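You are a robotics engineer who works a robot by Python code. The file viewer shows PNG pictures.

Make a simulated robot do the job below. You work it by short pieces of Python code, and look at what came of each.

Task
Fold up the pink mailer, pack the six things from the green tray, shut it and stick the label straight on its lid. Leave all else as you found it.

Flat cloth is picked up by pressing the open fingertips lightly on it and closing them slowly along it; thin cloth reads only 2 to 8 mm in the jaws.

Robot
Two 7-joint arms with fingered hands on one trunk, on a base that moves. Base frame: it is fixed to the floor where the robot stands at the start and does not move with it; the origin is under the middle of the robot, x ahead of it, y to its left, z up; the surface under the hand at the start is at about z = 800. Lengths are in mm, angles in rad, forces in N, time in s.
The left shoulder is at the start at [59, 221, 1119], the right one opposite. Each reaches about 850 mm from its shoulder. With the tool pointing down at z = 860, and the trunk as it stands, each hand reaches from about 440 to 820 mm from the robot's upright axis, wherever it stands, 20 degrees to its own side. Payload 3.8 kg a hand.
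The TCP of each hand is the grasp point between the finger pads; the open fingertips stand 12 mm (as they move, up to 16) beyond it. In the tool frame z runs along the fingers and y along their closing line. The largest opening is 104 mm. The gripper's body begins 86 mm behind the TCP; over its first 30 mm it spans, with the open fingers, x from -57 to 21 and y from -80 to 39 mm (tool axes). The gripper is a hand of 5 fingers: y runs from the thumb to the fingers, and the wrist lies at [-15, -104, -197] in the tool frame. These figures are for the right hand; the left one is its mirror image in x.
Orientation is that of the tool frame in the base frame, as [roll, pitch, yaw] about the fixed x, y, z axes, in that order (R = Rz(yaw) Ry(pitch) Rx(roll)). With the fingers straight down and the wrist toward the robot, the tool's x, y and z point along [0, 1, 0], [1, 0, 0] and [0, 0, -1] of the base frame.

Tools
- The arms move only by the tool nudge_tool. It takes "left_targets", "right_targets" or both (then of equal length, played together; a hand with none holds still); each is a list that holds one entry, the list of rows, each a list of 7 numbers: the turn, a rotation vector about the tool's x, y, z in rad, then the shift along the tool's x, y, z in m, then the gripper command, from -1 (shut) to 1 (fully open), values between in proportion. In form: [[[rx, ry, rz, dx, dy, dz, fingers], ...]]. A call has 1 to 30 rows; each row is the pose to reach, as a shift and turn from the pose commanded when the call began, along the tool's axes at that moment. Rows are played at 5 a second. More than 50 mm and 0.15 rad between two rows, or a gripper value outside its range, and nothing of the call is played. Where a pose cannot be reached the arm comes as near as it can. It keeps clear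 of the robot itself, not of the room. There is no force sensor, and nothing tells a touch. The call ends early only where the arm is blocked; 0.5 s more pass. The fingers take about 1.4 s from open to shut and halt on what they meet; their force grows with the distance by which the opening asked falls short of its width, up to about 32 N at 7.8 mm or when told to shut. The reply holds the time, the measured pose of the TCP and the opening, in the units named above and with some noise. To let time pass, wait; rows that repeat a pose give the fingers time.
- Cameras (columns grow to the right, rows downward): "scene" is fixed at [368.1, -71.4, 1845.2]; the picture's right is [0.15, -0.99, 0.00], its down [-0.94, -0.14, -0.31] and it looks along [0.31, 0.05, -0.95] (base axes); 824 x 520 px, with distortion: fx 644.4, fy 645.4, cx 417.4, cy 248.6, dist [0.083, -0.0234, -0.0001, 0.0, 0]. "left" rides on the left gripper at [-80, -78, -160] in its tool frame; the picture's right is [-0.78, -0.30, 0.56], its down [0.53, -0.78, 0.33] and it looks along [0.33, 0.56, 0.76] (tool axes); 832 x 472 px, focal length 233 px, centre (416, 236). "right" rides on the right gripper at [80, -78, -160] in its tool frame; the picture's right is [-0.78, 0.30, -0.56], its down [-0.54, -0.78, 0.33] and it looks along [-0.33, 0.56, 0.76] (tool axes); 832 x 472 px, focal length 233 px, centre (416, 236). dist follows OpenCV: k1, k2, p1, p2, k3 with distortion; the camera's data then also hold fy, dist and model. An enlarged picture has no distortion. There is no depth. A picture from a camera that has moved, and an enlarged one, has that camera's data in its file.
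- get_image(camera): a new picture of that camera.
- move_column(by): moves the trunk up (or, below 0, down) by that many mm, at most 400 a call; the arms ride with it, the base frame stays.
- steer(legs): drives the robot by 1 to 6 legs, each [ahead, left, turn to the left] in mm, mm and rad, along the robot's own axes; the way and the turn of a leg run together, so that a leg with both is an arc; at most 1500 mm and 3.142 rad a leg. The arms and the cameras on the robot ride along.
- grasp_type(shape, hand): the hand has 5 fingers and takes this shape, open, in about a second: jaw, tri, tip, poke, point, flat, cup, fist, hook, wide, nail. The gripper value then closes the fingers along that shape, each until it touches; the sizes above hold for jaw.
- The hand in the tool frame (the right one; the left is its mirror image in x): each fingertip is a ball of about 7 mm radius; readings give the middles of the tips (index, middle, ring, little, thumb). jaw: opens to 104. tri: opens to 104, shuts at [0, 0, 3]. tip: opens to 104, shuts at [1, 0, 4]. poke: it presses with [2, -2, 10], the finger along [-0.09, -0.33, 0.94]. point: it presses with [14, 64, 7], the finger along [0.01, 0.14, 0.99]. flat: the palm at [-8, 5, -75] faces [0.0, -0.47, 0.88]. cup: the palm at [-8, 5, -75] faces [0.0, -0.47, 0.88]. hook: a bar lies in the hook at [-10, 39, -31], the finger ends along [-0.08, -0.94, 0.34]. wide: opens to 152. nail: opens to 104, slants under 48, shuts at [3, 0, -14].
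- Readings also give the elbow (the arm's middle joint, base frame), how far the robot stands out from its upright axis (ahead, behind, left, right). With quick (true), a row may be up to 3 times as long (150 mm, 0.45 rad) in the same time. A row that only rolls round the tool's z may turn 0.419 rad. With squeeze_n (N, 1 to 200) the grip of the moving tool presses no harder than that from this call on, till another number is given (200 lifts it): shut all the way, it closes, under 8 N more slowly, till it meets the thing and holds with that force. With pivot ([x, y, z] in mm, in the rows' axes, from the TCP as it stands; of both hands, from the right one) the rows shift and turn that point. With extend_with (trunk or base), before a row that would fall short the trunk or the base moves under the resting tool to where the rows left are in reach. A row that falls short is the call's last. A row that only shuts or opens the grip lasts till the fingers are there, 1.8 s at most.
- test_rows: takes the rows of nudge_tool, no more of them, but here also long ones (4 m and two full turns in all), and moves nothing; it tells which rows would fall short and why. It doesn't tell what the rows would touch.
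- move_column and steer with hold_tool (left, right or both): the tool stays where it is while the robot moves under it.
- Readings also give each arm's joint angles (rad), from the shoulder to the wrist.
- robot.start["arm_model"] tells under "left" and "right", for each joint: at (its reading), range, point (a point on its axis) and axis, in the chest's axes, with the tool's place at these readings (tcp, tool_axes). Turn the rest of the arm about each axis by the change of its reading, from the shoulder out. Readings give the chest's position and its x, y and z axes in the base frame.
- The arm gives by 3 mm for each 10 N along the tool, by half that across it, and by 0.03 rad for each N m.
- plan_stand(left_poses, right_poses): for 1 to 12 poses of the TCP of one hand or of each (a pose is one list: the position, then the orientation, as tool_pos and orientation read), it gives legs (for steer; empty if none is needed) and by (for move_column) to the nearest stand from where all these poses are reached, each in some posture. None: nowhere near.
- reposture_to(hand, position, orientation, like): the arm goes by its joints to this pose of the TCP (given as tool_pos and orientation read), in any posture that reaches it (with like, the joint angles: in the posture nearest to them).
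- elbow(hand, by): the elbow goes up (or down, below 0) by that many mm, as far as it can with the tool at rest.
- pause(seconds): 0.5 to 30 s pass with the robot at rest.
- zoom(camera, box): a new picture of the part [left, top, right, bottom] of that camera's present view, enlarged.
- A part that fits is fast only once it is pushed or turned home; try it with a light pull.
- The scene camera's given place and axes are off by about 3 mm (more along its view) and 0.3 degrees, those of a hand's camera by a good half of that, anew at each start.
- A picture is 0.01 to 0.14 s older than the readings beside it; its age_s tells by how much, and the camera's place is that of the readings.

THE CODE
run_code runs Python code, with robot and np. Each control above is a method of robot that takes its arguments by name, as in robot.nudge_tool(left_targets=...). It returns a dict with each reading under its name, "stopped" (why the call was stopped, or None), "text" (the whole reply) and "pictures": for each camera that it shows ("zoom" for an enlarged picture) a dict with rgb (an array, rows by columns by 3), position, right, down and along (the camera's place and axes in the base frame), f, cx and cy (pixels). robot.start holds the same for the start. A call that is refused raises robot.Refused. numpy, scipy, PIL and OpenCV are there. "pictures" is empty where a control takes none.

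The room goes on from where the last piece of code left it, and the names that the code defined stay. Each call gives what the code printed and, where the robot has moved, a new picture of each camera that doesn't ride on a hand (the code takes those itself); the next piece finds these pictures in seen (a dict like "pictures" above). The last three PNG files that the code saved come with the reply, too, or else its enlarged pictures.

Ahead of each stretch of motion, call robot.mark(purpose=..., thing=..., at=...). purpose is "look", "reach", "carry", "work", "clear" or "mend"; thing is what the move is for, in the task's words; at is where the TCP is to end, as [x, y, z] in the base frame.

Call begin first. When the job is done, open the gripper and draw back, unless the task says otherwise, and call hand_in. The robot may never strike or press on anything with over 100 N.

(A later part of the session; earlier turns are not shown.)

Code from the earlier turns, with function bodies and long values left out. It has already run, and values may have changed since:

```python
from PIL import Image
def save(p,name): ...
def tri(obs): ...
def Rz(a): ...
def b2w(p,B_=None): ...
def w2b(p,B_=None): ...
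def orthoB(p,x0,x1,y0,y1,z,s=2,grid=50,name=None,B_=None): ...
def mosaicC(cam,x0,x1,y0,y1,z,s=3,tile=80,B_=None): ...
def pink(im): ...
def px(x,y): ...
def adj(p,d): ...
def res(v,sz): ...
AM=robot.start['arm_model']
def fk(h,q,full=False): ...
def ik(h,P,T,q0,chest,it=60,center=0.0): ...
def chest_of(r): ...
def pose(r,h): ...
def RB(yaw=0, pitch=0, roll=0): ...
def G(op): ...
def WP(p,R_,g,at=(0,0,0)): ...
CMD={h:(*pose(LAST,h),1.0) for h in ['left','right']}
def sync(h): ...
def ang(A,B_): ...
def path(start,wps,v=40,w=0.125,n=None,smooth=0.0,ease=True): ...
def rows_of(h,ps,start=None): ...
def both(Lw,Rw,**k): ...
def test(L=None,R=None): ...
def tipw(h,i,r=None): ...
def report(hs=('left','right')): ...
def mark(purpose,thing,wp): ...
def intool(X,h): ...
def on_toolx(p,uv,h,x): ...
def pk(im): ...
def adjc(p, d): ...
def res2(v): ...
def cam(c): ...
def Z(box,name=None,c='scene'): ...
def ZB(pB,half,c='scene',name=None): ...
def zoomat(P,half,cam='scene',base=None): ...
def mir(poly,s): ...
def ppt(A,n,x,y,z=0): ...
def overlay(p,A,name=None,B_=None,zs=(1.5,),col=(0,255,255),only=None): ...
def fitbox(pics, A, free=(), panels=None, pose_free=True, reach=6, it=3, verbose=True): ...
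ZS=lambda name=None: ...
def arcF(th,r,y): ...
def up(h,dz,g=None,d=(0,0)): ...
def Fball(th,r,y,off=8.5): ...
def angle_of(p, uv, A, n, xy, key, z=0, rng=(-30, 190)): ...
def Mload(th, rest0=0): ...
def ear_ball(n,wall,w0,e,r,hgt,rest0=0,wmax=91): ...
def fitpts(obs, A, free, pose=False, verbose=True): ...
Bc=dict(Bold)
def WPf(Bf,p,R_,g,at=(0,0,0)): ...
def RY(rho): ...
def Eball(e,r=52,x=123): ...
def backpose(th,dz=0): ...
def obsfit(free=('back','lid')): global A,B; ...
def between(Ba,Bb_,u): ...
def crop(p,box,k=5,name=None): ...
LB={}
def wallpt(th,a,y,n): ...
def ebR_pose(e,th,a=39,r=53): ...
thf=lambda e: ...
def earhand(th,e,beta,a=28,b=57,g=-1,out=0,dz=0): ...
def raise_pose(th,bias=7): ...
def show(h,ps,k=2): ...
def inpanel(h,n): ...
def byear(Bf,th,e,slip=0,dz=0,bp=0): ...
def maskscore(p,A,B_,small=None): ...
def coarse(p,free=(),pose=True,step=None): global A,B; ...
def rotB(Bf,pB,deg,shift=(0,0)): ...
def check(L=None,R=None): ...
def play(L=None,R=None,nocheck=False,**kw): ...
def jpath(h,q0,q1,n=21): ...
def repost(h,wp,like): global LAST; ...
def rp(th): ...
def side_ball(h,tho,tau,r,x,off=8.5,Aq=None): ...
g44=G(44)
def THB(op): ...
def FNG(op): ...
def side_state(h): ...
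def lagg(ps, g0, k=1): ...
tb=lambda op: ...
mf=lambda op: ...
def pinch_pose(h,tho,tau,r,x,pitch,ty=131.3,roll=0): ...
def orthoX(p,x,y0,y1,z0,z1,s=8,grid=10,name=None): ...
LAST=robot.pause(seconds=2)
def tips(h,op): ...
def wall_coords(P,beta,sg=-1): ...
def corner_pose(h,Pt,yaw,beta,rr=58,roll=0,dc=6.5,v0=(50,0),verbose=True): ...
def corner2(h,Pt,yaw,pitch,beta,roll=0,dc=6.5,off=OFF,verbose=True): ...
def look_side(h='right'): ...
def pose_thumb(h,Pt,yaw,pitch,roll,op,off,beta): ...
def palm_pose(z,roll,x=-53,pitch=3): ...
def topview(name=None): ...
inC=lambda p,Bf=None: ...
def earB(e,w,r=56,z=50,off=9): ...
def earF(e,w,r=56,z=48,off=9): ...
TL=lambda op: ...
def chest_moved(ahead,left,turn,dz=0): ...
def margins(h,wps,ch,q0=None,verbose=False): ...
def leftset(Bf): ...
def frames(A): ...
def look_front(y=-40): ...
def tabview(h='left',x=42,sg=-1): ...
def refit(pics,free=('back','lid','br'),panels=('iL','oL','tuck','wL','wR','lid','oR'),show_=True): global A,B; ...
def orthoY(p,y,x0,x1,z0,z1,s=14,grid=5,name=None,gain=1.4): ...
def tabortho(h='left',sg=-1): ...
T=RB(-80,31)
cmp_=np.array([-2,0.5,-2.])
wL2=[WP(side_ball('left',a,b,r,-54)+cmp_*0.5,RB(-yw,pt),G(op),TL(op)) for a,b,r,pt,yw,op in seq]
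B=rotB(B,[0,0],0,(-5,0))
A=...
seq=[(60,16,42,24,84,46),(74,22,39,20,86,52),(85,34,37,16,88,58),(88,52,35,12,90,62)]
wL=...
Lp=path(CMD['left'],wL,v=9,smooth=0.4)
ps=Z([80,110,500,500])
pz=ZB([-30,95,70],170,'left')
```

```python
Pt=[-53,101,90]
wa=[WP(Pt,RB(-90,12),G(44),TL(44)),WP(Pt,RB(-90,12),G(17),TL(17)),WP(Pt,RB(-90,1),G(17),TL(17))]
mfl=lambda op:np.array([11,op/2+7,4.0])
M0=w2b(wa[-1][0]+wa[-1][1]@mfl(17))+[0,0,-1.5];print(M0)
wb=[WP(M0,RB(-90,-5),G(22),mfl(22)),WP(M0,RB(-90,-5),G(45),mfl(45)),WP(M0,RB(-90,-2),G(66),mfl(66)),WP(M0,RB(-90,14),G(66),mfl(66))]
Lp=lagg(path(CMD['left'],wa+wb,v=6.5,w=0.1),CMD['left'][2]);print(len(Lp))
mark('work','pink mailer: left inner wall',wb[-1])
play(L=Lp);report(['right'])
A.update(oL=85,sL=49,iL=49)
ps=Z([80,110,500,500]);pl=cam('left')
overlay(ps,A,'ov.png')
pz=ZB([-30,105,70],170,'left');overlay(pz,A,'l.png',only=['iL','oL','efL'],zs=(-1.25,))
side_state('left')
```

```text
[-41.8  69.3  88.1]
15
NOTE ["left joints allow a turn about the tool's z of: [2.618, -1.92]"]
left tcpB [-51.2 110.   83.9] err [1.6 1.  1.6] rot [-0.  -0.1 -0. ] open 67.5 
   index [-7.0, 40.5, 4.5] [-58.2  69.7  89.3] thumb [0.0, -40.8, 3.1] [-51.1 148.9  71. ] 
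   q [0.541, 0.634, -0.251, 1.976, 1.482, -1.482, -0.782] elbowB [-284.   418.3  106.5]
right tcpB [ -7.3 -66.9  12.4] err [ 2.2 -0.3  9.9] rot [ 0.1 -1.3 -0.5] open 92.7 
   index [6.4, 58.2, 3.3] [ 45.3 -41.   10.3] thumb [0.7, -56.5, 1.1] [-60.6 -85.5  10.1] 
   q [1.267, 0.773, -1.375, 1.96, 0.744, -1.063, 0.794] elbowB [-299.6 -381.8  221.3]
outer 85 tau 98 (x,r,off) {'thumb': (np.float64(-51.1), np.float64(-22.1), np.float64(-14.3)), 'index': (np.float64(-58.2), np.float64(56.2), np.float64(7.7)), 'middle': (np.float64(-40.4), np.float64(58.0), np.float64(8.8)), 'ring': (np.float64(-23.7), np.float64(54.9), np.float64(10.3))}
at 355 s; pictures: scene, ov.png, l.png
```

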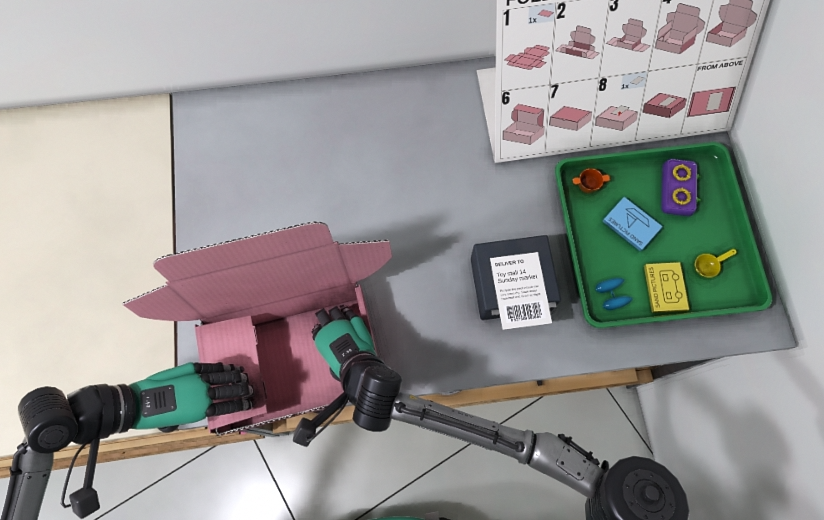

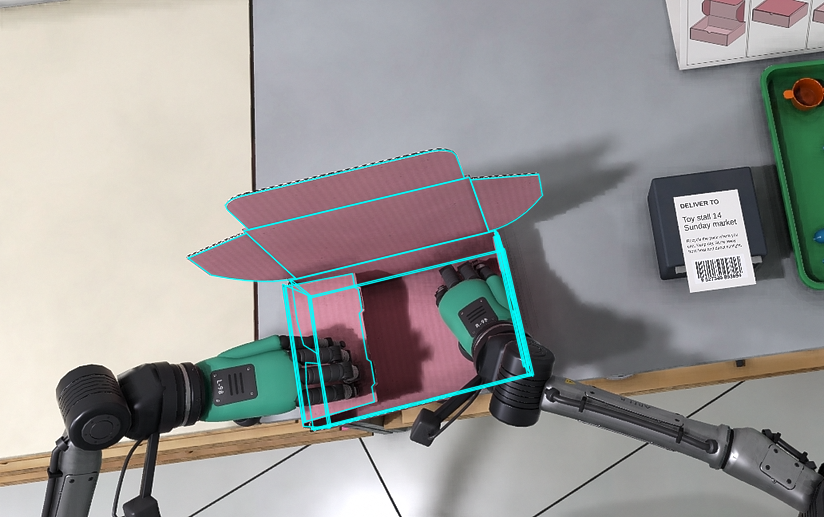

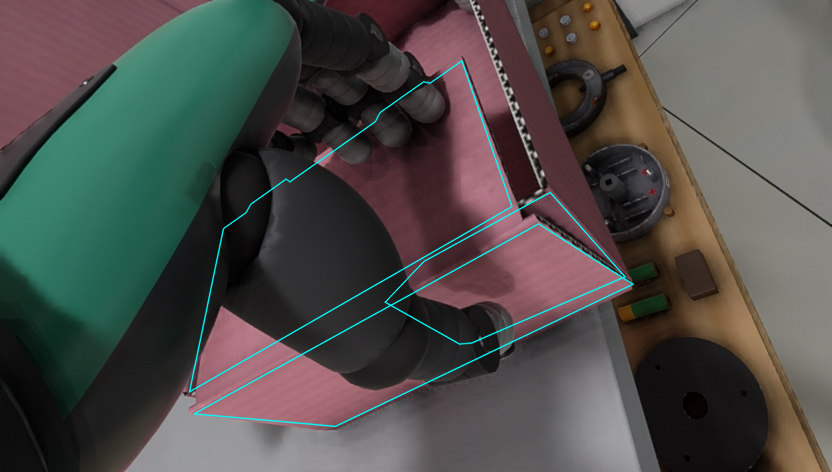

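```python
seq=[(88,108,56,13,134,0),(89.5,122,56,9,131.5,0),(90,138,56,6,131,2),(90,152,56,4,131,6),(90,164,55,4,131,13)]
wL=[pinch_pose('left',a,b,r,-41,pt,ty,roll=ro) for a,b,r,pt,ty,ro in seq]
wE=WP([-53,122.5,40],RB(-90,4,-24),G(4))
print([(w2b(w[0]).round(0),round((w[2]+1)*52)) for w in wL])
Lp=lagg(path(CMD['left'],wL+[wE],v=7,w=0.09,smooth=0.3),CMD['left'][2]);print(len(Lp));show('left',[wE,WP([-55,123,15],RB(-90,4,-30),-1)],1)
mark('work','pink mailer: left inner wall',wE)
play(L=Lp);report(['right'])
A.update(oL=90,sL=75,iL=105)
ps=Z([80,110,500,500]);pl=cam('left')
B,A=fitbox([ps],A,free=[],panels=['tuck','wL','wR','lid','oR'],reach=6,it=4)
overlay(ps,A,'ov.png')
print(LAST['left_fingertips'],[w2b(tipw('left',i)).round(1) for i in range(5)])
pz=ZB([-70,120,70],70,'left');Image.fromarray(np.clip(pz['rgb']*1.4,0,255).astype(np.uint8)).save('l.png')
pz=ZB([30,115,20],60,'right');Image.fromarray(np.clip(pz['rgb']*1.6,0,255).astype(np.uint8)).save('r.png')
```

```text
[(array([-52., 100.,  73.]), 56), (array([-52.,  99.,  60.]), 51), (array([-52., 102.,  48.]), 43), (array([-52., 107.,  40.]), 33), (array([-51., 112.,  35.]), 23)]
13
[-53.  122.5  40. ] wrist [ 40.9 238.9 206.4] elb [-241.1  387.3  123.4] cam [-61.  212.8 212.8] [0.76, 0.56, -0.46, 1.59, 1.57, -1.73, -0.69] 0.0
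[-55. 123.  15.] wrist [ 56.6 238.6 170.7] elb [-238.1  376.6  119.9] cam [-44.3 213.3 187.7] [0.77, 0.52, -0.49, 1.46, 1.59, -1.76, -0.72] 0.0
NOTE ["left joints allow a turn about the tool's z of: [2.094, -4.014]"]
left tcpB [-51.6 120.9  40.7] err [ 1.4 -1.6  0.7] rot [0.3 0.2 0.3] open 24.4 
   index [-5.4, 20.2, 4.3] [-58.2 100.6  40.3] thumb [-0.7, -10.3, 1.0] [-52.7 131.2  39.4] 
   q [0.754, 0.541, -0.435, 1.59, 1.546, -1.751, -0.677] elbowB [-240.8  381.3  120.7]
right tcpB [ -7.4 -67.   12.6] err [ 2.1 -0.3 10.1] rot [ 0.1 -1.6 -0.6] open 92.5 
   index [6.4, 58.2, 3.3] [ 45.2 -41.2  10.8] thumb [0.7, -56.5, 1.1] [-60.7 -85.5  10. ] 
   q [1.265, 0.775, -1.375, 1.962, 0.738, -1.061, 0.798] elbowB [-299.6 -381.8  221.3]
shift in B [-1.   0.1  0. ] angle 22.5 {} n 120 med 0.35
[[-5.4, 20.2, 4.3], [10.9, 21.4, 3.6], [26.6, 23.7, -0.2], [41.8, 22.6, -12.1], [-0.7, -10.3, 1.0]] [array([-57.1, 100.6,  40.3]), array([-42. ,  99.1,  34.4]), array([-26.1,  96.6,  31.6]), array([-7.3, 98.1, 36.1]), array([-51.6, 131.1,  39.4])]
at 362 s; pictures: scene, ov.png, l.png, r.png
```

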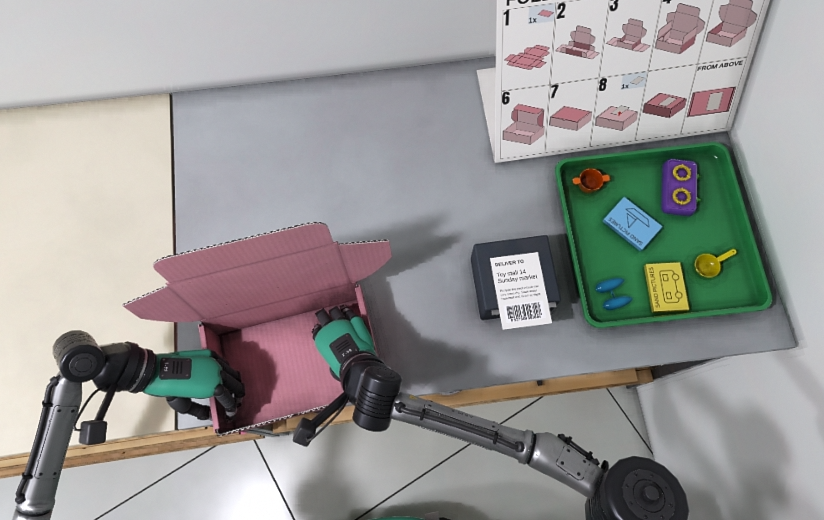

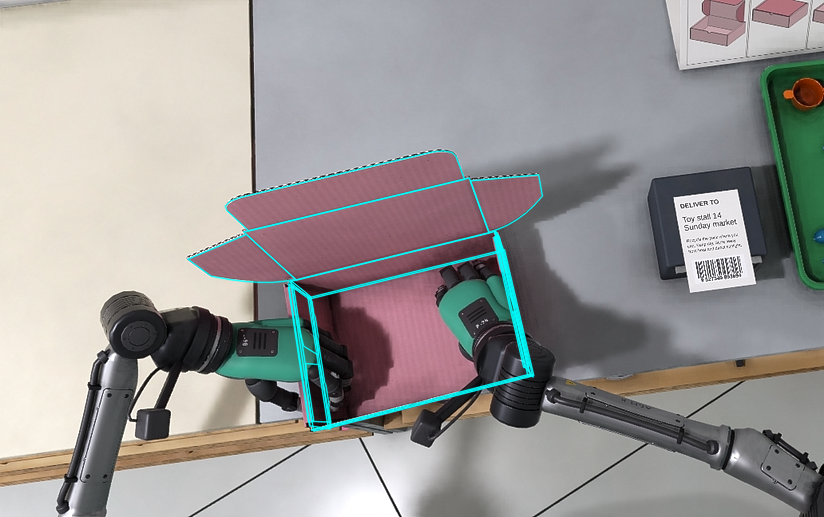

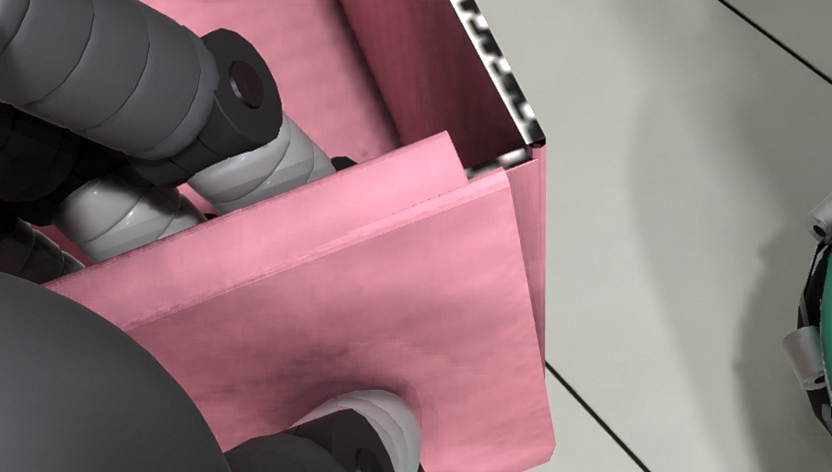

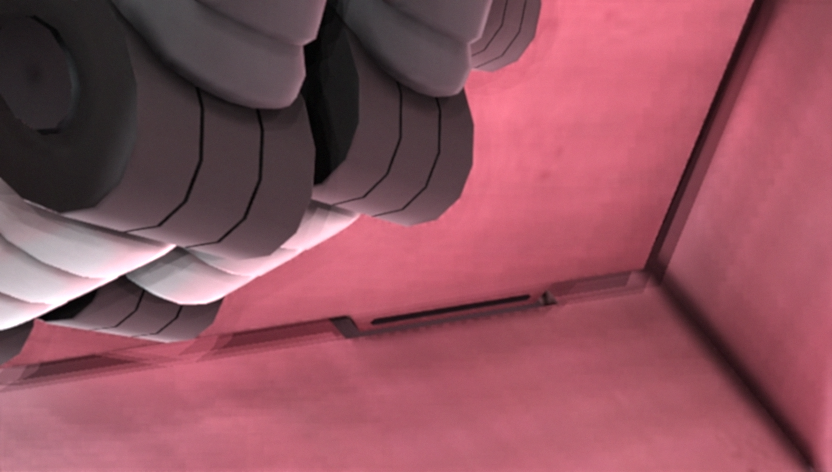

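```python
pz=ZB([42,105,4],35,'right');im=orthoB(pz,10,85,85,130,2.75,s=10,grid=5);Image.fromarray(np.clip(im*1.5,0,255).astype(np.uint8)).save('r.png')
p6=ZB([55,108,40],35);b=orthoB(p6,20,90,80,135,2.75,s=9,grid=5,name='s.png')
pq=ZB([-77,120,80],25,'right');Image.fromarray(np.clip(pq['rgb']*1.6,0,255).astype(np.uint8)).save('r2.png')
print(w2b(pq['position']))
```

```text
[-114.1  -21.   172.6]
at 365 s; pictures: r.png, s.png, r2.png
```

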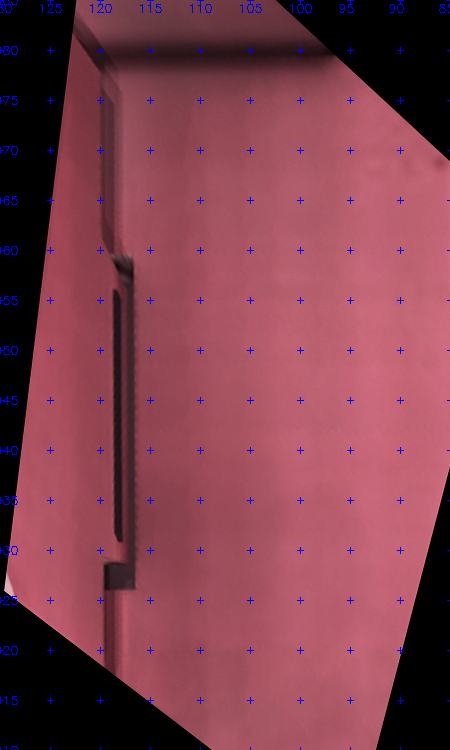

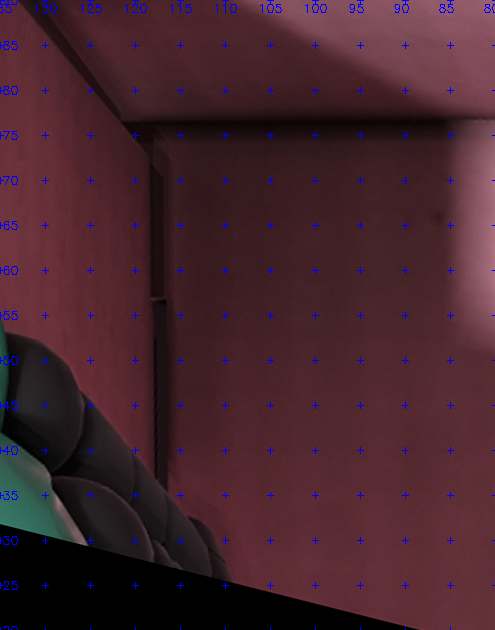

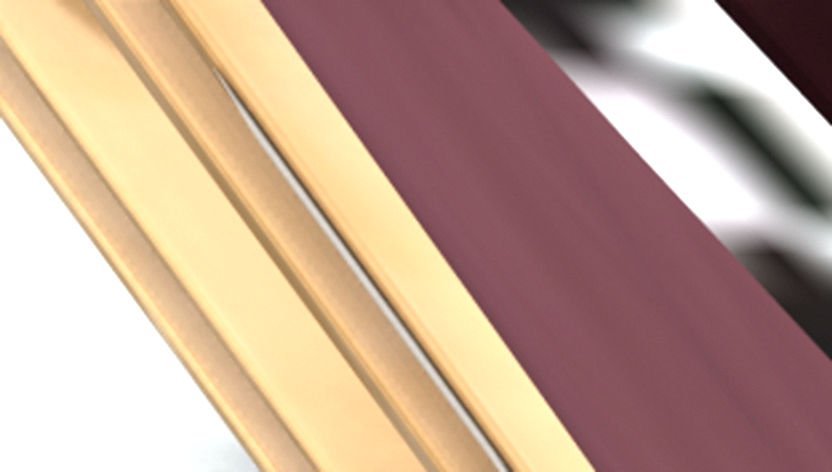

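```python
g=robot.get_image(camera='right');print({k:v for k,v in g.items() if k not in ('pictures',)})
pz=ZB([-20,105,35],110,'right');Image.fromarray(np.clip(pz['rgb']*1.5,0,255).astype(np.uint8)).save('r.png')
pz=ZB([-35,112,50],40);Image.fromarray(np.clip(pz['rgb']*1.5,0,255).astype(np.uint8)).save('s.png')
p=ZB([50,116,4],30,'right');_=orthoY(p,117,15,85,-2,12,s=14,name='o.png')
```

```text
{'stopped': None, 'text': 'taken', 'taken': ''}
at 369 s; pictures: r.png, s.png, o.png
```

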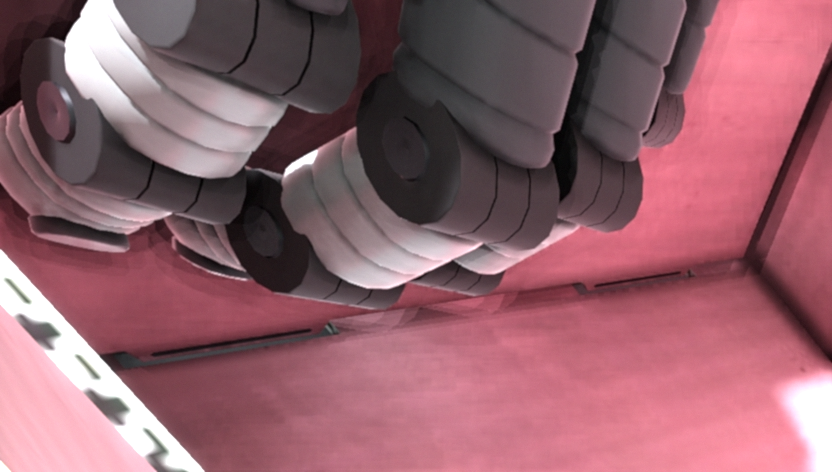

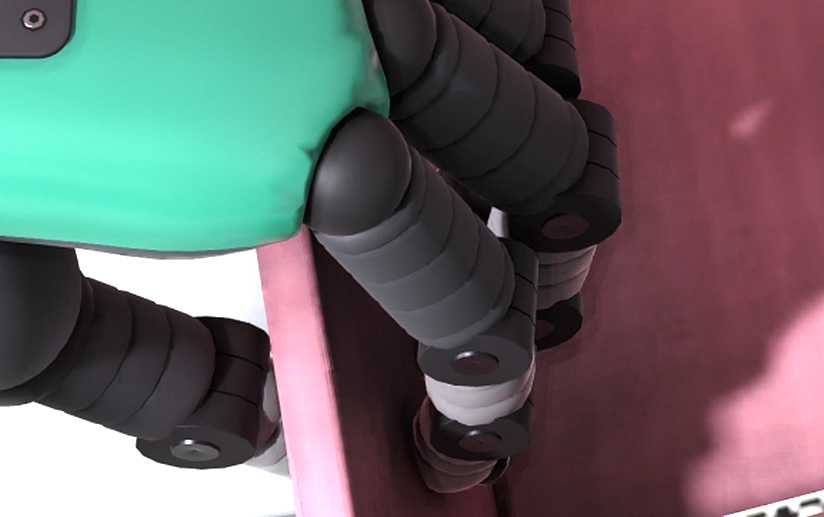

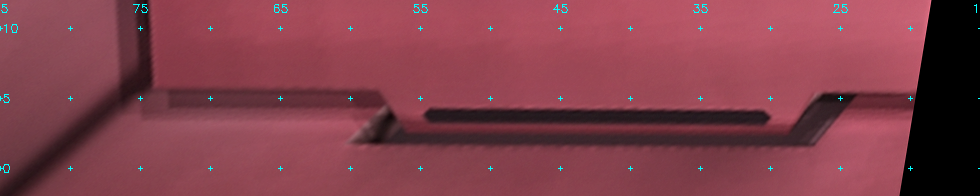

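```python
a=WP([-54,122.5,35],RB(-90,4,-30),-1);c_=WP([-57,123.0,13],RB(-90,4,-30),-1)
Lp=path(CMD['left'],[a],n=3)+path(a,[c_],n=7)
mark('work','pink mailer: left tabs pressed home',c_)
r=play(L=Lp,squeeze_n=14)
print(LAST['left_fingertips'],[w2b(tipw('left',i)).round(1) for i in range(5)])
o0=tabortho('right',1)
r=play(L=[(c_[0]+[0,0,-2],c_[1],G(20))]);report(['right'])
o1=tabortho('right',1)
p=ZB([-42,116,4],40,'right');o2=orthoY(p,117,-80,-10,-2,12,s=14)
Image.fromarray(np.vstack([o0,o1,o2])).save('o.png')
```

```text
NOTE ["left joints allow a turn about the tool's z of: [1.047, -4.014]"]
left tcpB [-50.3 121.2  28.9] err [ 6.7 -1.8 15.9] rot [-0.4 -3.5 -0.5] open 12.3 
   index [-6.3, 10.7, 4.0] [-57.8 110.6  29. ] thumb [-2.1, -7.6, 1.0] [-52.5 128.8  28.4] 
   q [0.777, 0.536, -0.471, 1.513, 1.578, -1.751, -0.716] elbowB [-233.4  382.4  120.3]
[[-6.3, 10.7, 4.0], [11.2, 11.9, 1.5], [27.1, 10.3, 1.0], [42.7, 12.0, -12.1], [-2.1, -7.6, 1.0]] [array([-57.8, 110.6,  29. ]), array([-41.1, 108.8,  23.5]), array([-26.6, 109.6,  16.7]), array([ -6.8, 108.1,  21.6]), array([-52.5, 128.8,  28.4])]
NOTE ["left joints allow a turn about the tool's z of: [1.047, -4.014]"]
left tcpB [-50.6 119.2  27.7] err [ 6.4 -3.8 16.7] rot [-0.4 -4.6 -0.6] open 14.7 
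   index [-6.6, 12.5, 3.1] [-58.1 106.9  28.7] thumb [-2.1, -11.8, 2.2] [-53.2 130.9  25.7] 
   q [0.77, 0.538, -0.473, 1.524, 1.567, -1.738, -0.726] elbowB [-235.1  380.1  118.6]
right tcpB [ -7.4 -67.3  12.3] err [ 1.2 -0.6  9.8] rot [ 0.  -1.2 -0.1] open 92.2 
   index [6.4, 58.2, 3.3] [ 45.1 -41.2  10.1] thumb [0.8, -56.4, 1.2] [-60.5 -86.1  10. ] 
   q [1.269, 0.773, -1.375, 1.955, 0.752, -1.061, 0.784] elbowB [-298.9 -379.7  218.1]
at 374 s; pictures: scene, o.png
```

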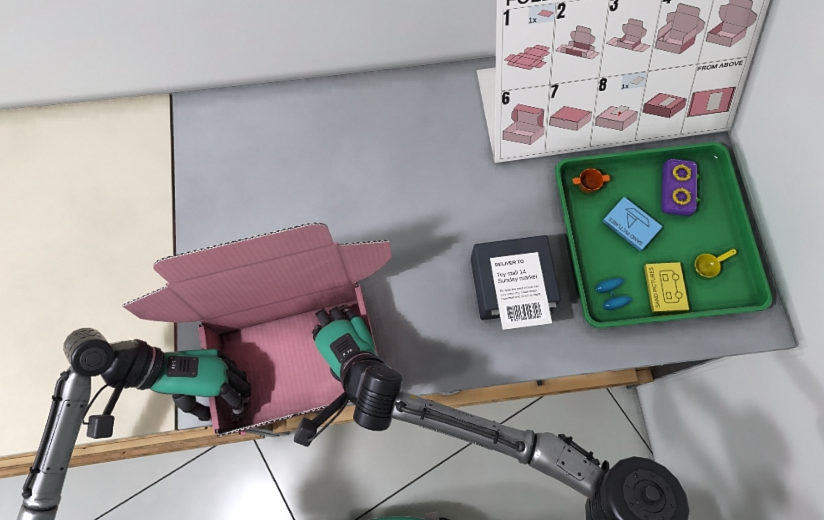

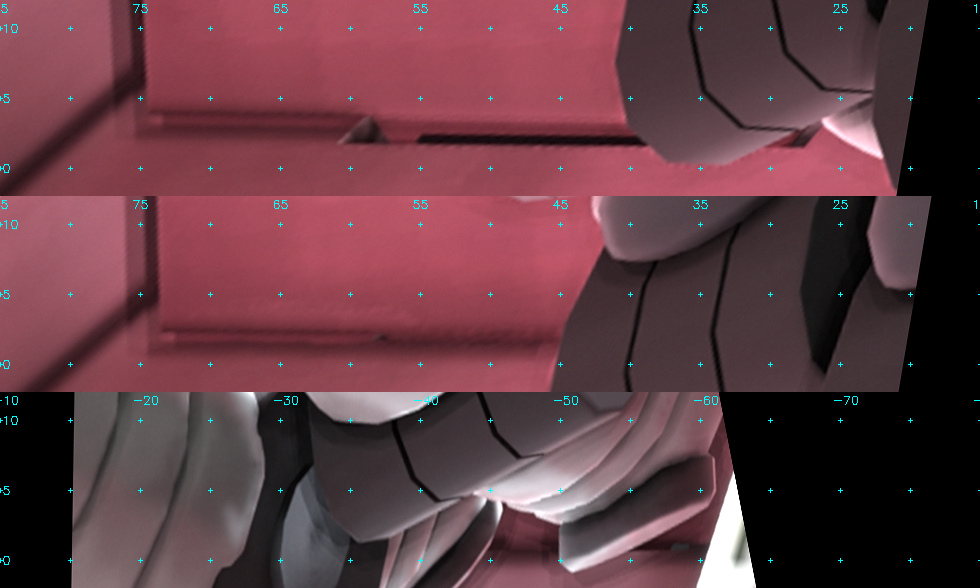

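```python
A.update(oL=90,sL=90,iL=90)
pt=Z([545,130,795,340],'tray.png')
im=orthoB(pt,-160,220,-830,-440,10,s=2.2,grid=50,name='tray_o.png',B_=Bc)
ps0=cam('scene');im=orthoB(ps0,-420,420,-900,200,0,s=0.9,grid=100,name='all.png',B_=Bc)
x,y,hd=LAST['robot x, y, heading'];print(w2b([x,y,800],Bc),hd,Bc['a'],LAST['stands out'])
print({k:w2b(v,Bc).round(1) for k,v in LB.items()})
```

```text
[-650.8   -8.4    0. ] 0.254 0.28117550387328755 [592.0, 352.0, 435.0, 473.0]
{'BL': array([ -28.5, -329.1,   77.1]), 'BR': array([ -28.7, -405.2,   76.7]), 'FL': array([-143.7, -327.9,   77.7]), 'FR': array([-144.3, -403.9,   78.7]), 'disp top BL': array([  -2.5, -310. ,   73.2])}
at 377 s; pictures: tray.png, tray_o.png, all.png
```

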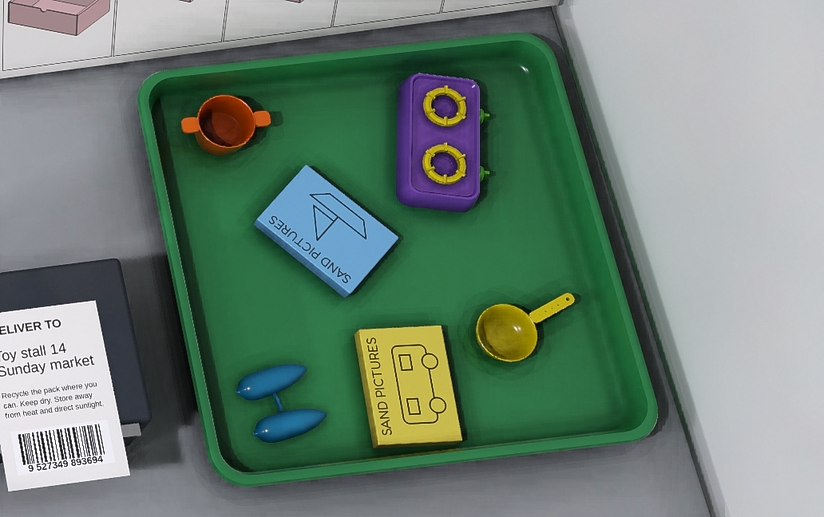

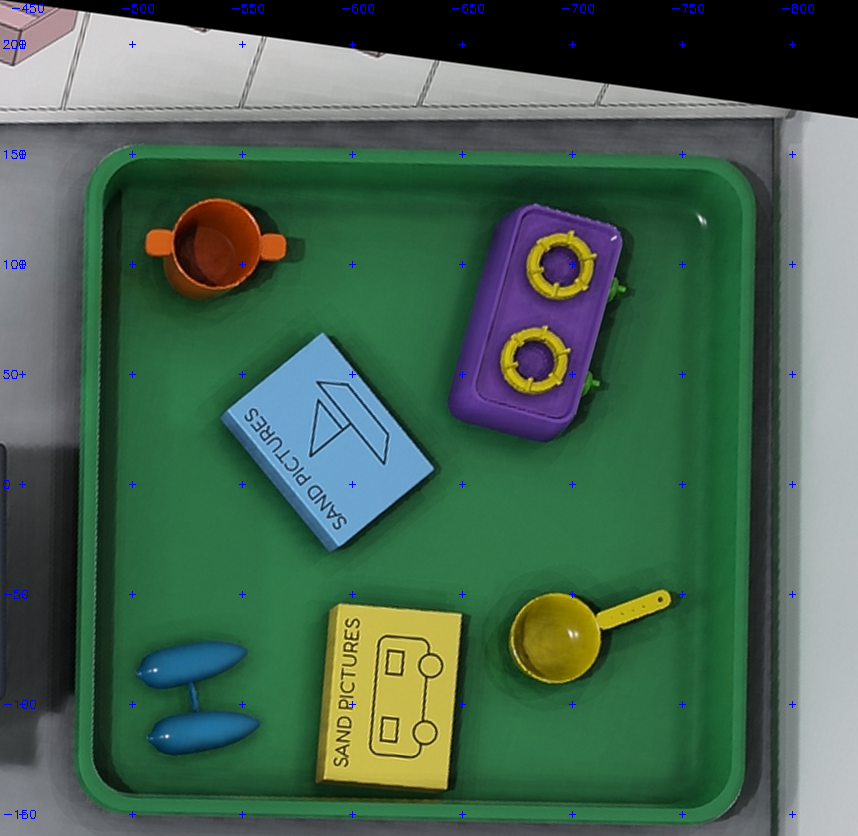

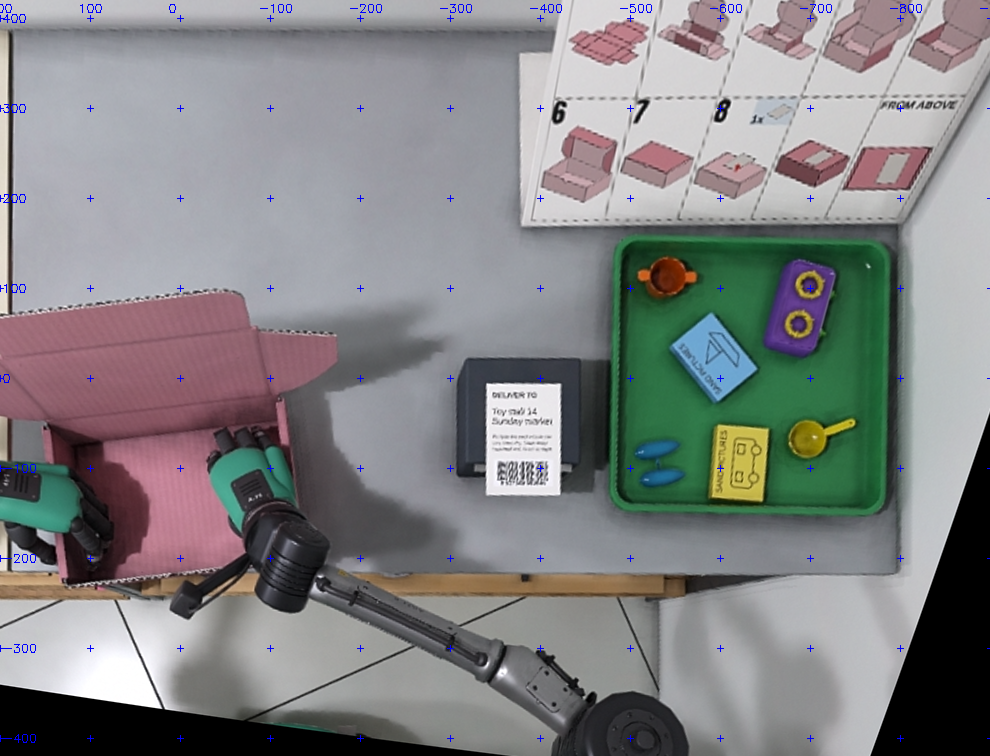

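```python
Bg={'o':b2w([-85,-25,0],Bc),'a':Bc['a']}
def chest_at(xc,yc,hc,dz=0):
    cp,cR=chest_of(LAST);x,y,hd=LAST['robot x, y, heading'];o=np.array([x,y,0.]);o2=b2w([xc,yc,0],Bc)*[1,1,0];t=Bc['a']+np.radians(hc)-hd
    return o2+Rz(t)@(cp-o)+[0,0,dz],Rz(t)@cR
picks={'yellow':([-95,-617,15],[90,-90]),'blue':([18,-590,15],[42,-138]),'stove':([70,-680,20],[75,-105]),'pot':([103,-535,20],[0,30]),'floats':([-97,-530,14],[10,100]),'pan':([-70,-692,14],[20,60])}
places=[WPf(Bg,p,RB(yw,0),0) for p,yw in [([18,-48,20],90),([18,50,22],90),([-42,45,20],60),([-38,-50,14],30)]]
def evalpose(w,ch,q0=(0.9,0.5,-0.6,1.6,0.8,-1.2,0.3)):
    q,e1,e2,pts=ik('right',w[0],w[1],q0,ch,center=0.3,it=80);rg=np.array(AM['right']['range'])
    return e1,np.minimum(q-rg[:,0],rg[:,1]-q).min(),w2b(pts[3],Bc),np.linalg.norm(pts[5]-pts[1]),q
for xc,yc,hc in [(-560,-150,-10),(-540,-200,-10),(-540,-200,-20),(-540,-250,0),(-540,-280,-10),(-520,-230,0)]:
    ch=chest_at(xc,yc,hc);out=[]
    for k,(p,yws) in picks.items():
        for yw in yws[:1]:
            e,m,el,d,q=evalpose(WPf(Bc,p,RB(yw,0),0),ch);out.append('%s e%.0f m%.2f ely%.0f d%.0f'%(k,e,m,el[1],d))
    print((xc,yc,hc),out)
    print('    ',['e%.0f m%.2f d%.0f'%(lambda r:(r[0],r[1],r[3]))(evalpose(w,ch)) for w in places])
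```

```text
(-560, -150, -10) ['yellow e0 m0.23 ely-606 d584', 'blue e0 m0.71 ely-582 d581', 'stove e108 m0.28 ely-565 d614', 'pot e0 m0.90 ely-539 d574', 'floats e0 m0.59 ely-644 d404', 'pan e0 m0.87 ely-636 d535']
     ['e0 m0.45 d537', 'e0 m0.14 d581', 'e0 m0.34 d490', 'e0 m0.56 d424']
(-540, -200, -10) ['yellow e0 m0.32 ely-669 d539', 'blue e0 m0.76 ely-644 d540', 'stove e63 m0.05 ely-572 d622', 'pot e0 m0.88 ely-595 d542', 'floats e0 m0.43 ely-693 d366', 'pan e0 m0.95 ely-695 d487']
     ['e0 m0.35 d540', 'e1 m0.05 d591', 'e0 m0.21 d508', 'e0 m0.42 d439']
(-540, -200, -20) ['yellow e0 m0.27 ely-645 d572', 'blue e0 m0.75 ely-617 d575', 'stove e99 m0.36 ely-599 d615', 'pot e0 m0.65 ely-564 d580', 'floats e0 m0.58 ely-665 d401', 'pan e0 m0.85 ely-674 d517']
     ['e0 m0.10 d575', 'e97 m0.05 d588', 'e5 m0.05 d533', 'e0 m0.25 d469']
(-540, -250, 0) ['yellow e0 m0.48 ely-735 d484', 'blue e0 m0.87 ely-712 d487', 'stove e10 m0.35 ely-631 d620', 'pot e0 m0.82 ely-655 d496', 'floats e0 m0.24 ely-759 d316', 'pan e0 m0.70 ely-736 d431']
     ['e0 m0.44 d529', 'e0 m0.09 d589', 'e0 m0.24 d514', 'e0 m0.43 d443']
(-540, -280, -10) ['yellow e0 m0.42 ely-744 d500', 'blue e0 m0.81 ely-715 d509', 'stove e26 m0.05 ely-623 d622', 'pot e0 m0.83 ely-651 d530', 'floats e0 m0.35 ely-749 d344', 'pan e0 m0.75 ely-774 d440']
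     ['e0 m0.08 d582', 'e112 m0.05 d596', 'e70 m0.05 d557', 'e0 m0.17 d495']
(-520, -230, 0) ['yellow e0 m0.50 ely-725 d479', 'blue e0 m0.89 ely-704 d478', 'stove e1 m0.16 ely-608 d623', 'pot e0 m0.83 ely-654 d480', 'floats e0 m0.20 ely-731 d305', 'pan e0 m0.70 ely-709 d430']
     ['e0 m0.53 d502', 'e0 m0.21 d561', 'e0 m0.31 d486', 'e0 m0.46 d416']
at 377 s; pictures: none, as the robot has not moved
```

```python
Bg={'o':b2w([-85,-45,0],Bc),'a':Bc['a']}
picks={'yellow':([-82,-617,15],-90),'blue':([18,-590,15],42),'stove':([70,-680,20],-15),'pot':([103,-535,20],0),'floats':([-97,-530,14],10),'pan':([-70,-692,14],20)}
places=[WPf(Bg,p,RB(yw,0),0) for p,yw in [([0,76,22],0),([18,15,20],0),([3,-60,20],0),([0,76,130],0)]]
for xc,yc,hc in [(-600,-150,-10),(-580,-150,-5),(-580,-190,0),(-560,-190,0),(-600,-200,-5),(-560,-150,0),(-580,-120,-10)]:
    ch=chest_at(xc,yc,hc);out=[]
    for k,(p,yw) in picks.items():
        e,m,el,d,q=evalpose(WPf(Bc,p,RB(yw,0),0),ch,q0=(0.7,0.3,-0.3,1.6,0.3,-1.2,0.5 if yw>-50 else 2));out.append('%s e%.0f m%.2f ely%.0f d%.0f'%(k,e,m,el[1],d))
    print((xc,yc,hc),out)
    print('    ',['e%.0f m%.2f d%.0f %s'%(lambda r:(r[0],r[1],r[3],r[4].round(1)))(evalpose(w,ch,q0=(1.1,0.5,-1.2,1.8,0.4,-1.3,1.3))) for w in places[:3]])
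print(robot.start['arm_model']['right']['range'])
```

```text
(-600, -150, -10) ['yellow e0 m0.12 ely-561 d512', 'blue e0 m0.47 ely-537 d615', 'stove e2 m0.17 ely-515 d623', 'pot e0 m0.53 ely-486 d612', 'floats e0 m0.74 ely-600 d438', 'pan e0 m0.76 ely-606 d564']
     ['e3 m0.05 d560 [ 1.4 -0.4 -1.6  1.1  0.6 -1.4  1.4]', 'e0 m0.22 d537 [ 1.3 -0.2 -1.4  1.3  0.4 -1.4  1.2]', 'e0 m0.48 d481 [ 1.2  0.1 -1.3  1.6  0.5 -1.5  1.2]']
(-580, -150, -5) ['yellow e0 m0.08 ely-583 d476', 'blue e0 m0.66 ely-570 d582', 'stove e0 m0.79 ely-553 d592', 'pot e0 m0.89 ely-520 d575', 'floats e0 m0.59 ely-615 d405', 'pan e0 m0.78 ely-621 d537']
     ['e0 m0.16 d535 [ 1.3 -0.2 -1.4  1.3  0.4 -1.5  1.3]', 'e0 m0.36 d505 [ 1.2 -0.  -1.4  1.4  0.4 -1.5  1.3]', 'e0 m0.44 d448 [ 1.2  0.2 -1.3  1.7  0.4 -1.6  1.3]']
(-580, -190, 0) ['yellow e0 m0.07 ely-649 d448', 'blue e0 m0.69 ely-618 d548', 'stove e0 m0.85 ely-598 d558', 'pot e0 m0.83 ely-561 d547', 'floats e0 m0.46 ely-652 d373', 'pan e0 m0.85 ely-665 d499']
     ['e0 m0.12 d550 [ 1.3 -0.3 -1.4  1.2  0.4 -1.5  1.4]', 'e0 m0.33 d516 [ 1.2 -0.1 -1.3  1.4  0.4 -1.6  1.3]', 'e0 m0.39 d455 [ 1.2  0.2 -1.3  1.7  0.4 -1.6  1.3]']
(-560, -190, 0) ['yellow e0 m0.07 ely-658 d429', 'blue e0 m0.70 ely-629 d531', 'stove e0 m0.83 ely-609 d541', 'pot e0 m0.80 ely-573 d528', 'floats e0 m0.39 ely-653 d356', 'pan e0 m0.85 ely-668 d484']
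     ['e0 m0.14 d538 [ 1.2 -0.3 -1.4  1.3  0.4 -1.6  1.4]', 'e0 m0.34 d503 [ 1.2 -0.1 -1.4  1.5  0.4 -1.6  1.4]', 'e0 m0.35 d440 [ 1.2  0.2 -1.3  1.8  0.4 -1.7  1.4]']
(-600, -200, -5) ['yellow e0 m0.07 ely-635 d483', 'blue e0 m0.70 ely-604 d576', 'stove e0 m0.84 ely-586 d587', 'pot e0 m0.80 ely-544 d581', 'floats e0 m0.58 ely-648 d402', 'pan e0 m0.80 ely-663 d519']
     ['e51 m0.05 d570 [ 1.3 -0.4 -1.3  1.   0.4 -1.5  1.3]', 'e0 m0.15 d553 [ 1.3 -0.2 -1.4  1.1  0.4 -1.4  1.2]', 'e0 m0.43 d493 [ 1.2  0.  -1.3  1.5  0.4 -1.5  1.3]']
(-560, -150, 0) ['yellow e0 m0.11 ely-618 d441', 'blue e0 m0.67 ely-591 d552', 'stove e0 m0.87 ely-572 d561', 'pot e0 m0.83 ely-542 d540', 'floats e0 m0.47 ely-615 d374', 'pan e0 m0.82 ely-630 d513']
     ['e0 m0.28 d507 [ 1.2 -0.1 -1.4  1.4  0.4 -1.6  1.4]', 'e0 m0.38 d474 [ 1.2  0.1 -1.3  1.6  0.4 -1.6  1.3]', 'e0 m0.36 d415 [ 1.2  0.3 -1.3  1.9  0.4 -1.6  1.3]']
(-580, -120, -10) ['yellow e0 m0.15 ely-550 d503', 'blue e0 m0.51 ely-523 d613', 'stove e0 m0.19 ely-500 d623', 'pot e0 m0.67 ely-481 d602', 'floats e0 m0.72 ely-581 d435', 'pan e0 m0.74 ely-584 d569']
     ['e0 m0.16 d529 [ 1.2 -0.2 -1.4  1.3  0.4 -1.5  1.3]', 'e0 m0.35 d503 [ 1.2 -0.1 -1.4  1.5  0.4 -1.5  1.2]', 'e0 m0.49 d449 [ 1.2  0.2 -1.3  1.7  0.5 -1.5  1.2]']
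[[-1.15192, 2.96706], [-0.40143, 2.56563], [-2.56563, 2.56563], [0.03491, 2.51327], [-2.86234, 2.86234], [-2.00713, 2.00713], [-3.00197, 3.00197]]
at 377 s; pictures: none, as the robot has not moved
```

```python
a=WP([-53,122.0,29],RB(-90,4,-29),G(14));b=(a[0],a[1],-1)
wR=[WP([-8,-66,60],RB(20,0),G(98)),WP([-14,-72,125],RB(20,0),G(90)),WPf(Bc,[-175,-200,165],RB(15,0),G(90)),WPf(Bc,[-180,-340,170],RB(5,0),G(90))]
Rp=path(CMD['right'],wR,v=38,smooth=0.8)
Lp=path(CMD['left'],[a],n=4)+[b]
print(len(Rp));show('right',Rp,4)
mark('clear','pink mailer',wR[-1])
play(L=Lp,R=Rp,squeeze_n=14)
ps=Z([80,110,500,500]);B,A=fitbox([ps],A,free=['br'],panels=['tuck','wL','wR','lid','oR','front'],reach=6,it=4)
P_,T_=w2b(b[0]),Rz(-B['a'])@b[1]
wL=[WPf(between(B,Bg,u),P_,T_,-1) for u in (0.33,0.66,1)]
mark('carry','pink mailer',wL[-1])
play(L=path(CMD['left'],wL,v=14))
B=dict(Bg);ps=Z([80,80,520,500]);pl=cam('left');pr=cam('right')
PANS=('tuck','wL','wR','lid','oR','oL','front')
refit([ps,pr],free=('br','lid'),panels=PANS);report()
print('centre',inC([0,0,0]),np.degrees(B['a']-Bc['a']))
```

```text
12
[ -8.5 -66.6  14.3] wrist [-101.4 -116.8  211.6] elb [-298.9 -380.3  221.3] cam [-109.4  -18.7  174.3] [1.28, 0.77, -1.37, 1.95, 0.79, -1.08, 0.77] 0.1
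[ -26.6 -105.4  134.8] wrist [-122.2 -150.   332.1] elb [-315.6 -409.5  270.9] cam [-124.5  -51.5  294.8] [1.45, 0.91, -1.22, 2.1, 1.05, -1.28, 0.75] 0.0
[ -66.4 -244.4  166.9] wrist [-169.3 -267.5  364.2] elb [-429.5 -460.5  304.3] cam [-150.6 -170.8  326.9] [1.44, 1.35, -1.1, 2.22, 1.23, -1.24, 0.68] 0.0
[ -78.7 -326.7  170. ] wrist [-183.6 -339.   367.3] elb [-484.1 -465.5  320.4] cam [-154.8 -244.8  330. ] [1.42, 1.54, -1.09, 2.16, 1.32, -1.15, 0.56] 0.1
NOTE ["left joints allow a turn about the tool's z of: [1.222, -4.014]", "right joints allow a turn about the tool's z of: [2.618, -3.316]"]
left tcpB [-50.  122.6  32.2] err [3.  0.6 3.2] rot [ 0.3 -0.9 -0.4] open 11.9 
   index [-5.5, 11.3, 2.4] [-56.1 111.4  33.4] thumb [-0.1, -8.6, 1.1] [-50.6 131.1  30.7] 
   q [0.785, 0.532, -0.473, 1.51, 1.583, -1.768, -0.688] elbowB [-232.8  378.7  122.4]
right tcpB [ -80.3 -325.7  170.1] err [-1.6  1.   0.1] rot [-0.3  0.2 -0.4] open 94.1 
   index [5.1, 48.5, 5.8] [ -31.7 -322.1  164.1] thumb [-0.1, -52.9, 2.9] [-133.2 -324.2  167.4] 
   q [1.41, 1.552, -1.077, 2.18, 1.316, -1.155, 0.578] elbowB [-483.7 -463.3  321.8]
shift in B [ 4.5 -1.4  0. ] angle 24.55 {'br': np.float64(1.1)} n 117 med 0.4
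NOTE ["left joints allow a turn about the tool's z of: [0.349, -3.316]"]
left tcpB [10.4 87.3 31. ] err [ 2.  -0.3  2. ] rot [-0.1 -0.2  0.1] open 11.2 
   index [-5.5, 11.3, 2.4] [ 2.5 77.4 32.3] thumb [-1.0, -9.5, 1.7] [10.5 96.9 29.3] 
   q [1.096, 0.3, -0.6, 0.979, 1.511, -1.859, -0.942] elbowB [-163.1  310.7  165.7]
coarse 22460.0 shift [7.5 7.4 0. ] 20.34 {}
shift in B [-2.5 -3.9  0. ] angle 20.17 {'br': np.float64(1.1), 'lid': np.float64(-2.3)} n 255 med 0.33
left tcpB [-47.6 125.8  31. ] err [ 2.  -0.1  2. ] rot [-0.1 -0.2  0.1] open 11.2 
   index [-5.5, 11.3, 2.4] [-54.7 115.2  32.3] thumb [-1.0, -9.5, 1.7] [-48.3 135.3  29.3] 
   q [1.096, 0.3, -0.6, 0.979, 1.511, -1.859, -0.942] elbowB [-237.7  335.3  165.7]
right tcpB [-122.8 -289.4  170.2] err [-1.7  1.1  0.2] rot [-0.3  0.2 -0.4] open 94.1 
   index [5.1, 48.5, 5.8] [ -74.4 -283.9  164.2] thumb [-0.1, -52.9, 2.9] [-175.8 -290.1  167.5] 
   q [1.41, 1.552, -1.077, 2.18, 1.316, -1.155, 0.578] elbowB [-517.9 -445.6  321.4]
centre [-79.7 -41.7   0. ] 4.057711361177368
at 383 s; pictures: scene, ov.png
```

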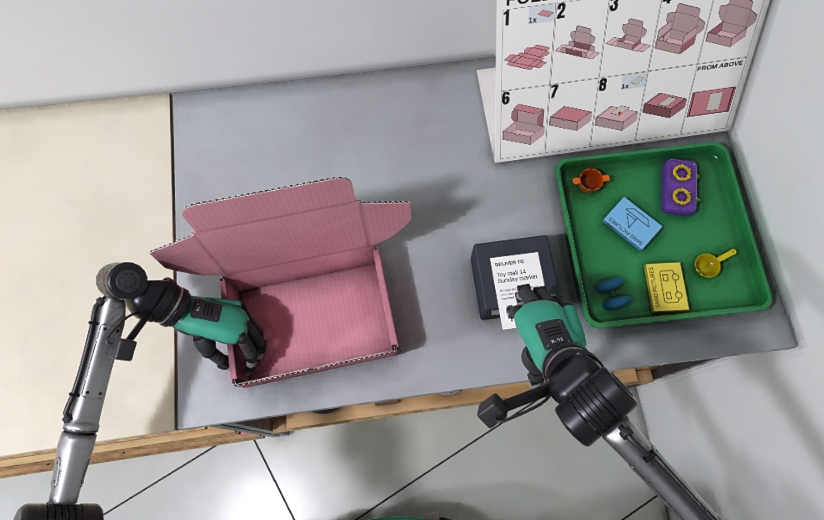

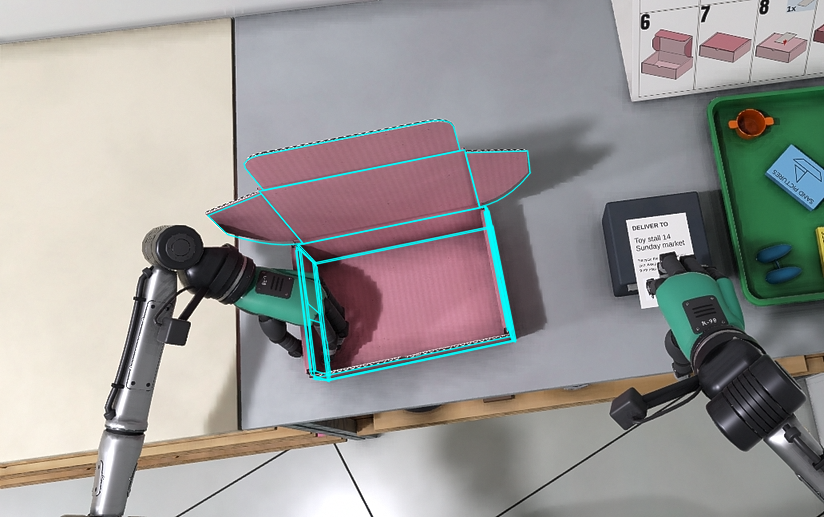

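```python
c=CMD['left'];ax=c[1][:,2]
w0=(c[0]+[0,0,5],c[1],G(26));w1=(w0[0]-ax*35+[0,0,8],c[1],G(30));w2=WP([-35,135,118],RB(-80,4,-12),G(34));w3=WPf(Bc,[-200,380,150],RB(-50,10),G(44))
Lp=path(c,[w0,w1,w2,w3],v=38,smooth=0.6);print(len(Lp));show('left',Lp,4)
mark('clear','pink mailer',w3)
play(L=Lp,squeeze_n=200)
x,y,hd=LAST['robot x, y, heading'];tgt=b2w([-565,-150,0],Bc);d=Rz(-hd)@(tgt-[x,y,0]);leg=[float(d[0]),float(d[1]),float(Bc['a']-hd)];print(leg)
robot.mark(purpose='reach',thing='the things in the green tray',at=[float(v) for v in b2w([-95,-482,170],Bc)])
LAST=robot.steer(legs=[leg]);print(LAST['stopped'],LAST['robot x, y, heading'],w2b([*LAST['robot x, y, heading'][:2],800],Bc))
sync('left');sync('right');report()
ps=Z([80,80,520,500]);pl=cam('left');pr=cam('right')
A.update(br=0,front=85,back=86)
B,A=fitbox([ps,pl,pr],A,free=['lid','back'],panels=list(PANS),reach=7,it=5)
overlay(ps,A,'ov.png');overlay(pl,A,'l.png');save(pr,'r.png')
```

```text
16
[-49.5 125.9  30. ] wrist [ 70.8 229.4 187.6] elb [-240.1  335.7  165.6] cam [-32.4 214.8 202.8] [1.09, 0.3, -0.6, 0.98, 1.51, -1.86, -0.94] 0.0
[-33.5 129.7  90.4] wrist [ 54.7 244.9 260.7] elb [-241.4  359.   172.7] cam [-47.1 218.2 263.8] [1.1, 0.38, -0.54, 1.2, 1.51, -1.81, -0.77] 0.0
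[-48.  204.1 125.5] wrist [-37.9 332.6 308.4] elb [-304.4  448.7  153.7] cam [-125.6  277.7  288.7] [0.84, 0.68, -0.31, 1.72, 1.49, -1.63, -0.56] 0.0
[-75.2 349.3 141.3] wrist [-116.4  475.4  321.5] elb [-403.1  524.9  167.2] cam [-186.1  401.8  293.1] [0.37, 0.97, 0.2, 1.88, 1.63, -1.54, -0.64] 0.0
[-90.2 429.1 150. ] wrist [-158.9  549.   326.2] elb [-442.7  530.8  160.3] cam [-216.4  466.9  294. ] [0.14, 0.95, 0.55, 1.86, 1.63, -1.57, -0.73] 0.3
NOTE ["left joints allow a turn about the tool's z of: [2.443, -2.269]"]
left tcpB [-89.6 428.  153.1] err [ 0.6 -1.1  3.1] rot [0.1 0.2 0.1] open 42.9 
   index [-6.0, 29.1, 4.1] [-77.1 400.7 154. ] thumb [-0.1, -29.1, 3.1] [-106.2  450.7  145.1] 
   q [0.136, 0.963, 0.543, 1.866, 1.641, -1.56, -0.717] elbowB [-440.7  531.7  164.9]
[89.33321379515651, -139.3851426202638, 0.02517550387328754]
None [121.8, -107.8, 0.28] [-561.  -146.1    0. ]
left tcpB [-20.2 293.4 152.5] err [0. 0. 0.] rot [0. 0. 0.] open 42.9 
   index [-6.0, 29.1, 4.1] [ -7.1 266.5 153.4] thumb [-0.1, -29.1, 3.1] [-37.5 315.7 144.5] 
   q [0.136, 0.963, 0.543, 1.866, 1.641, -1.56, -0.717] elbowB [-375.6  391.2  165. ]
right tcpB [ -32.7 -423.   169.2] err [0. 0. 0.] rot [0. 0. 0.] open 94.1 
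   index [5.1, 48.5, 5.8] [  15.6 -416.2  163.2] thumb [-0.1, -52.9, 2.9] [ -85.5 -425.   166.5] 
   q [1.407, 1.552, -1.079, 2.18, 1.314, -1.152, 0.578] elbowB [-427.4 -585.9  320.3]
shift in B [-3.1  3.2  0. ] angle 19.5 {'lid': np.float64(4.8), 'back': np.float64(81.5)} n 129 med 0.41
at 389 s; pictures: scene, ov.png, l.png, r.png
```

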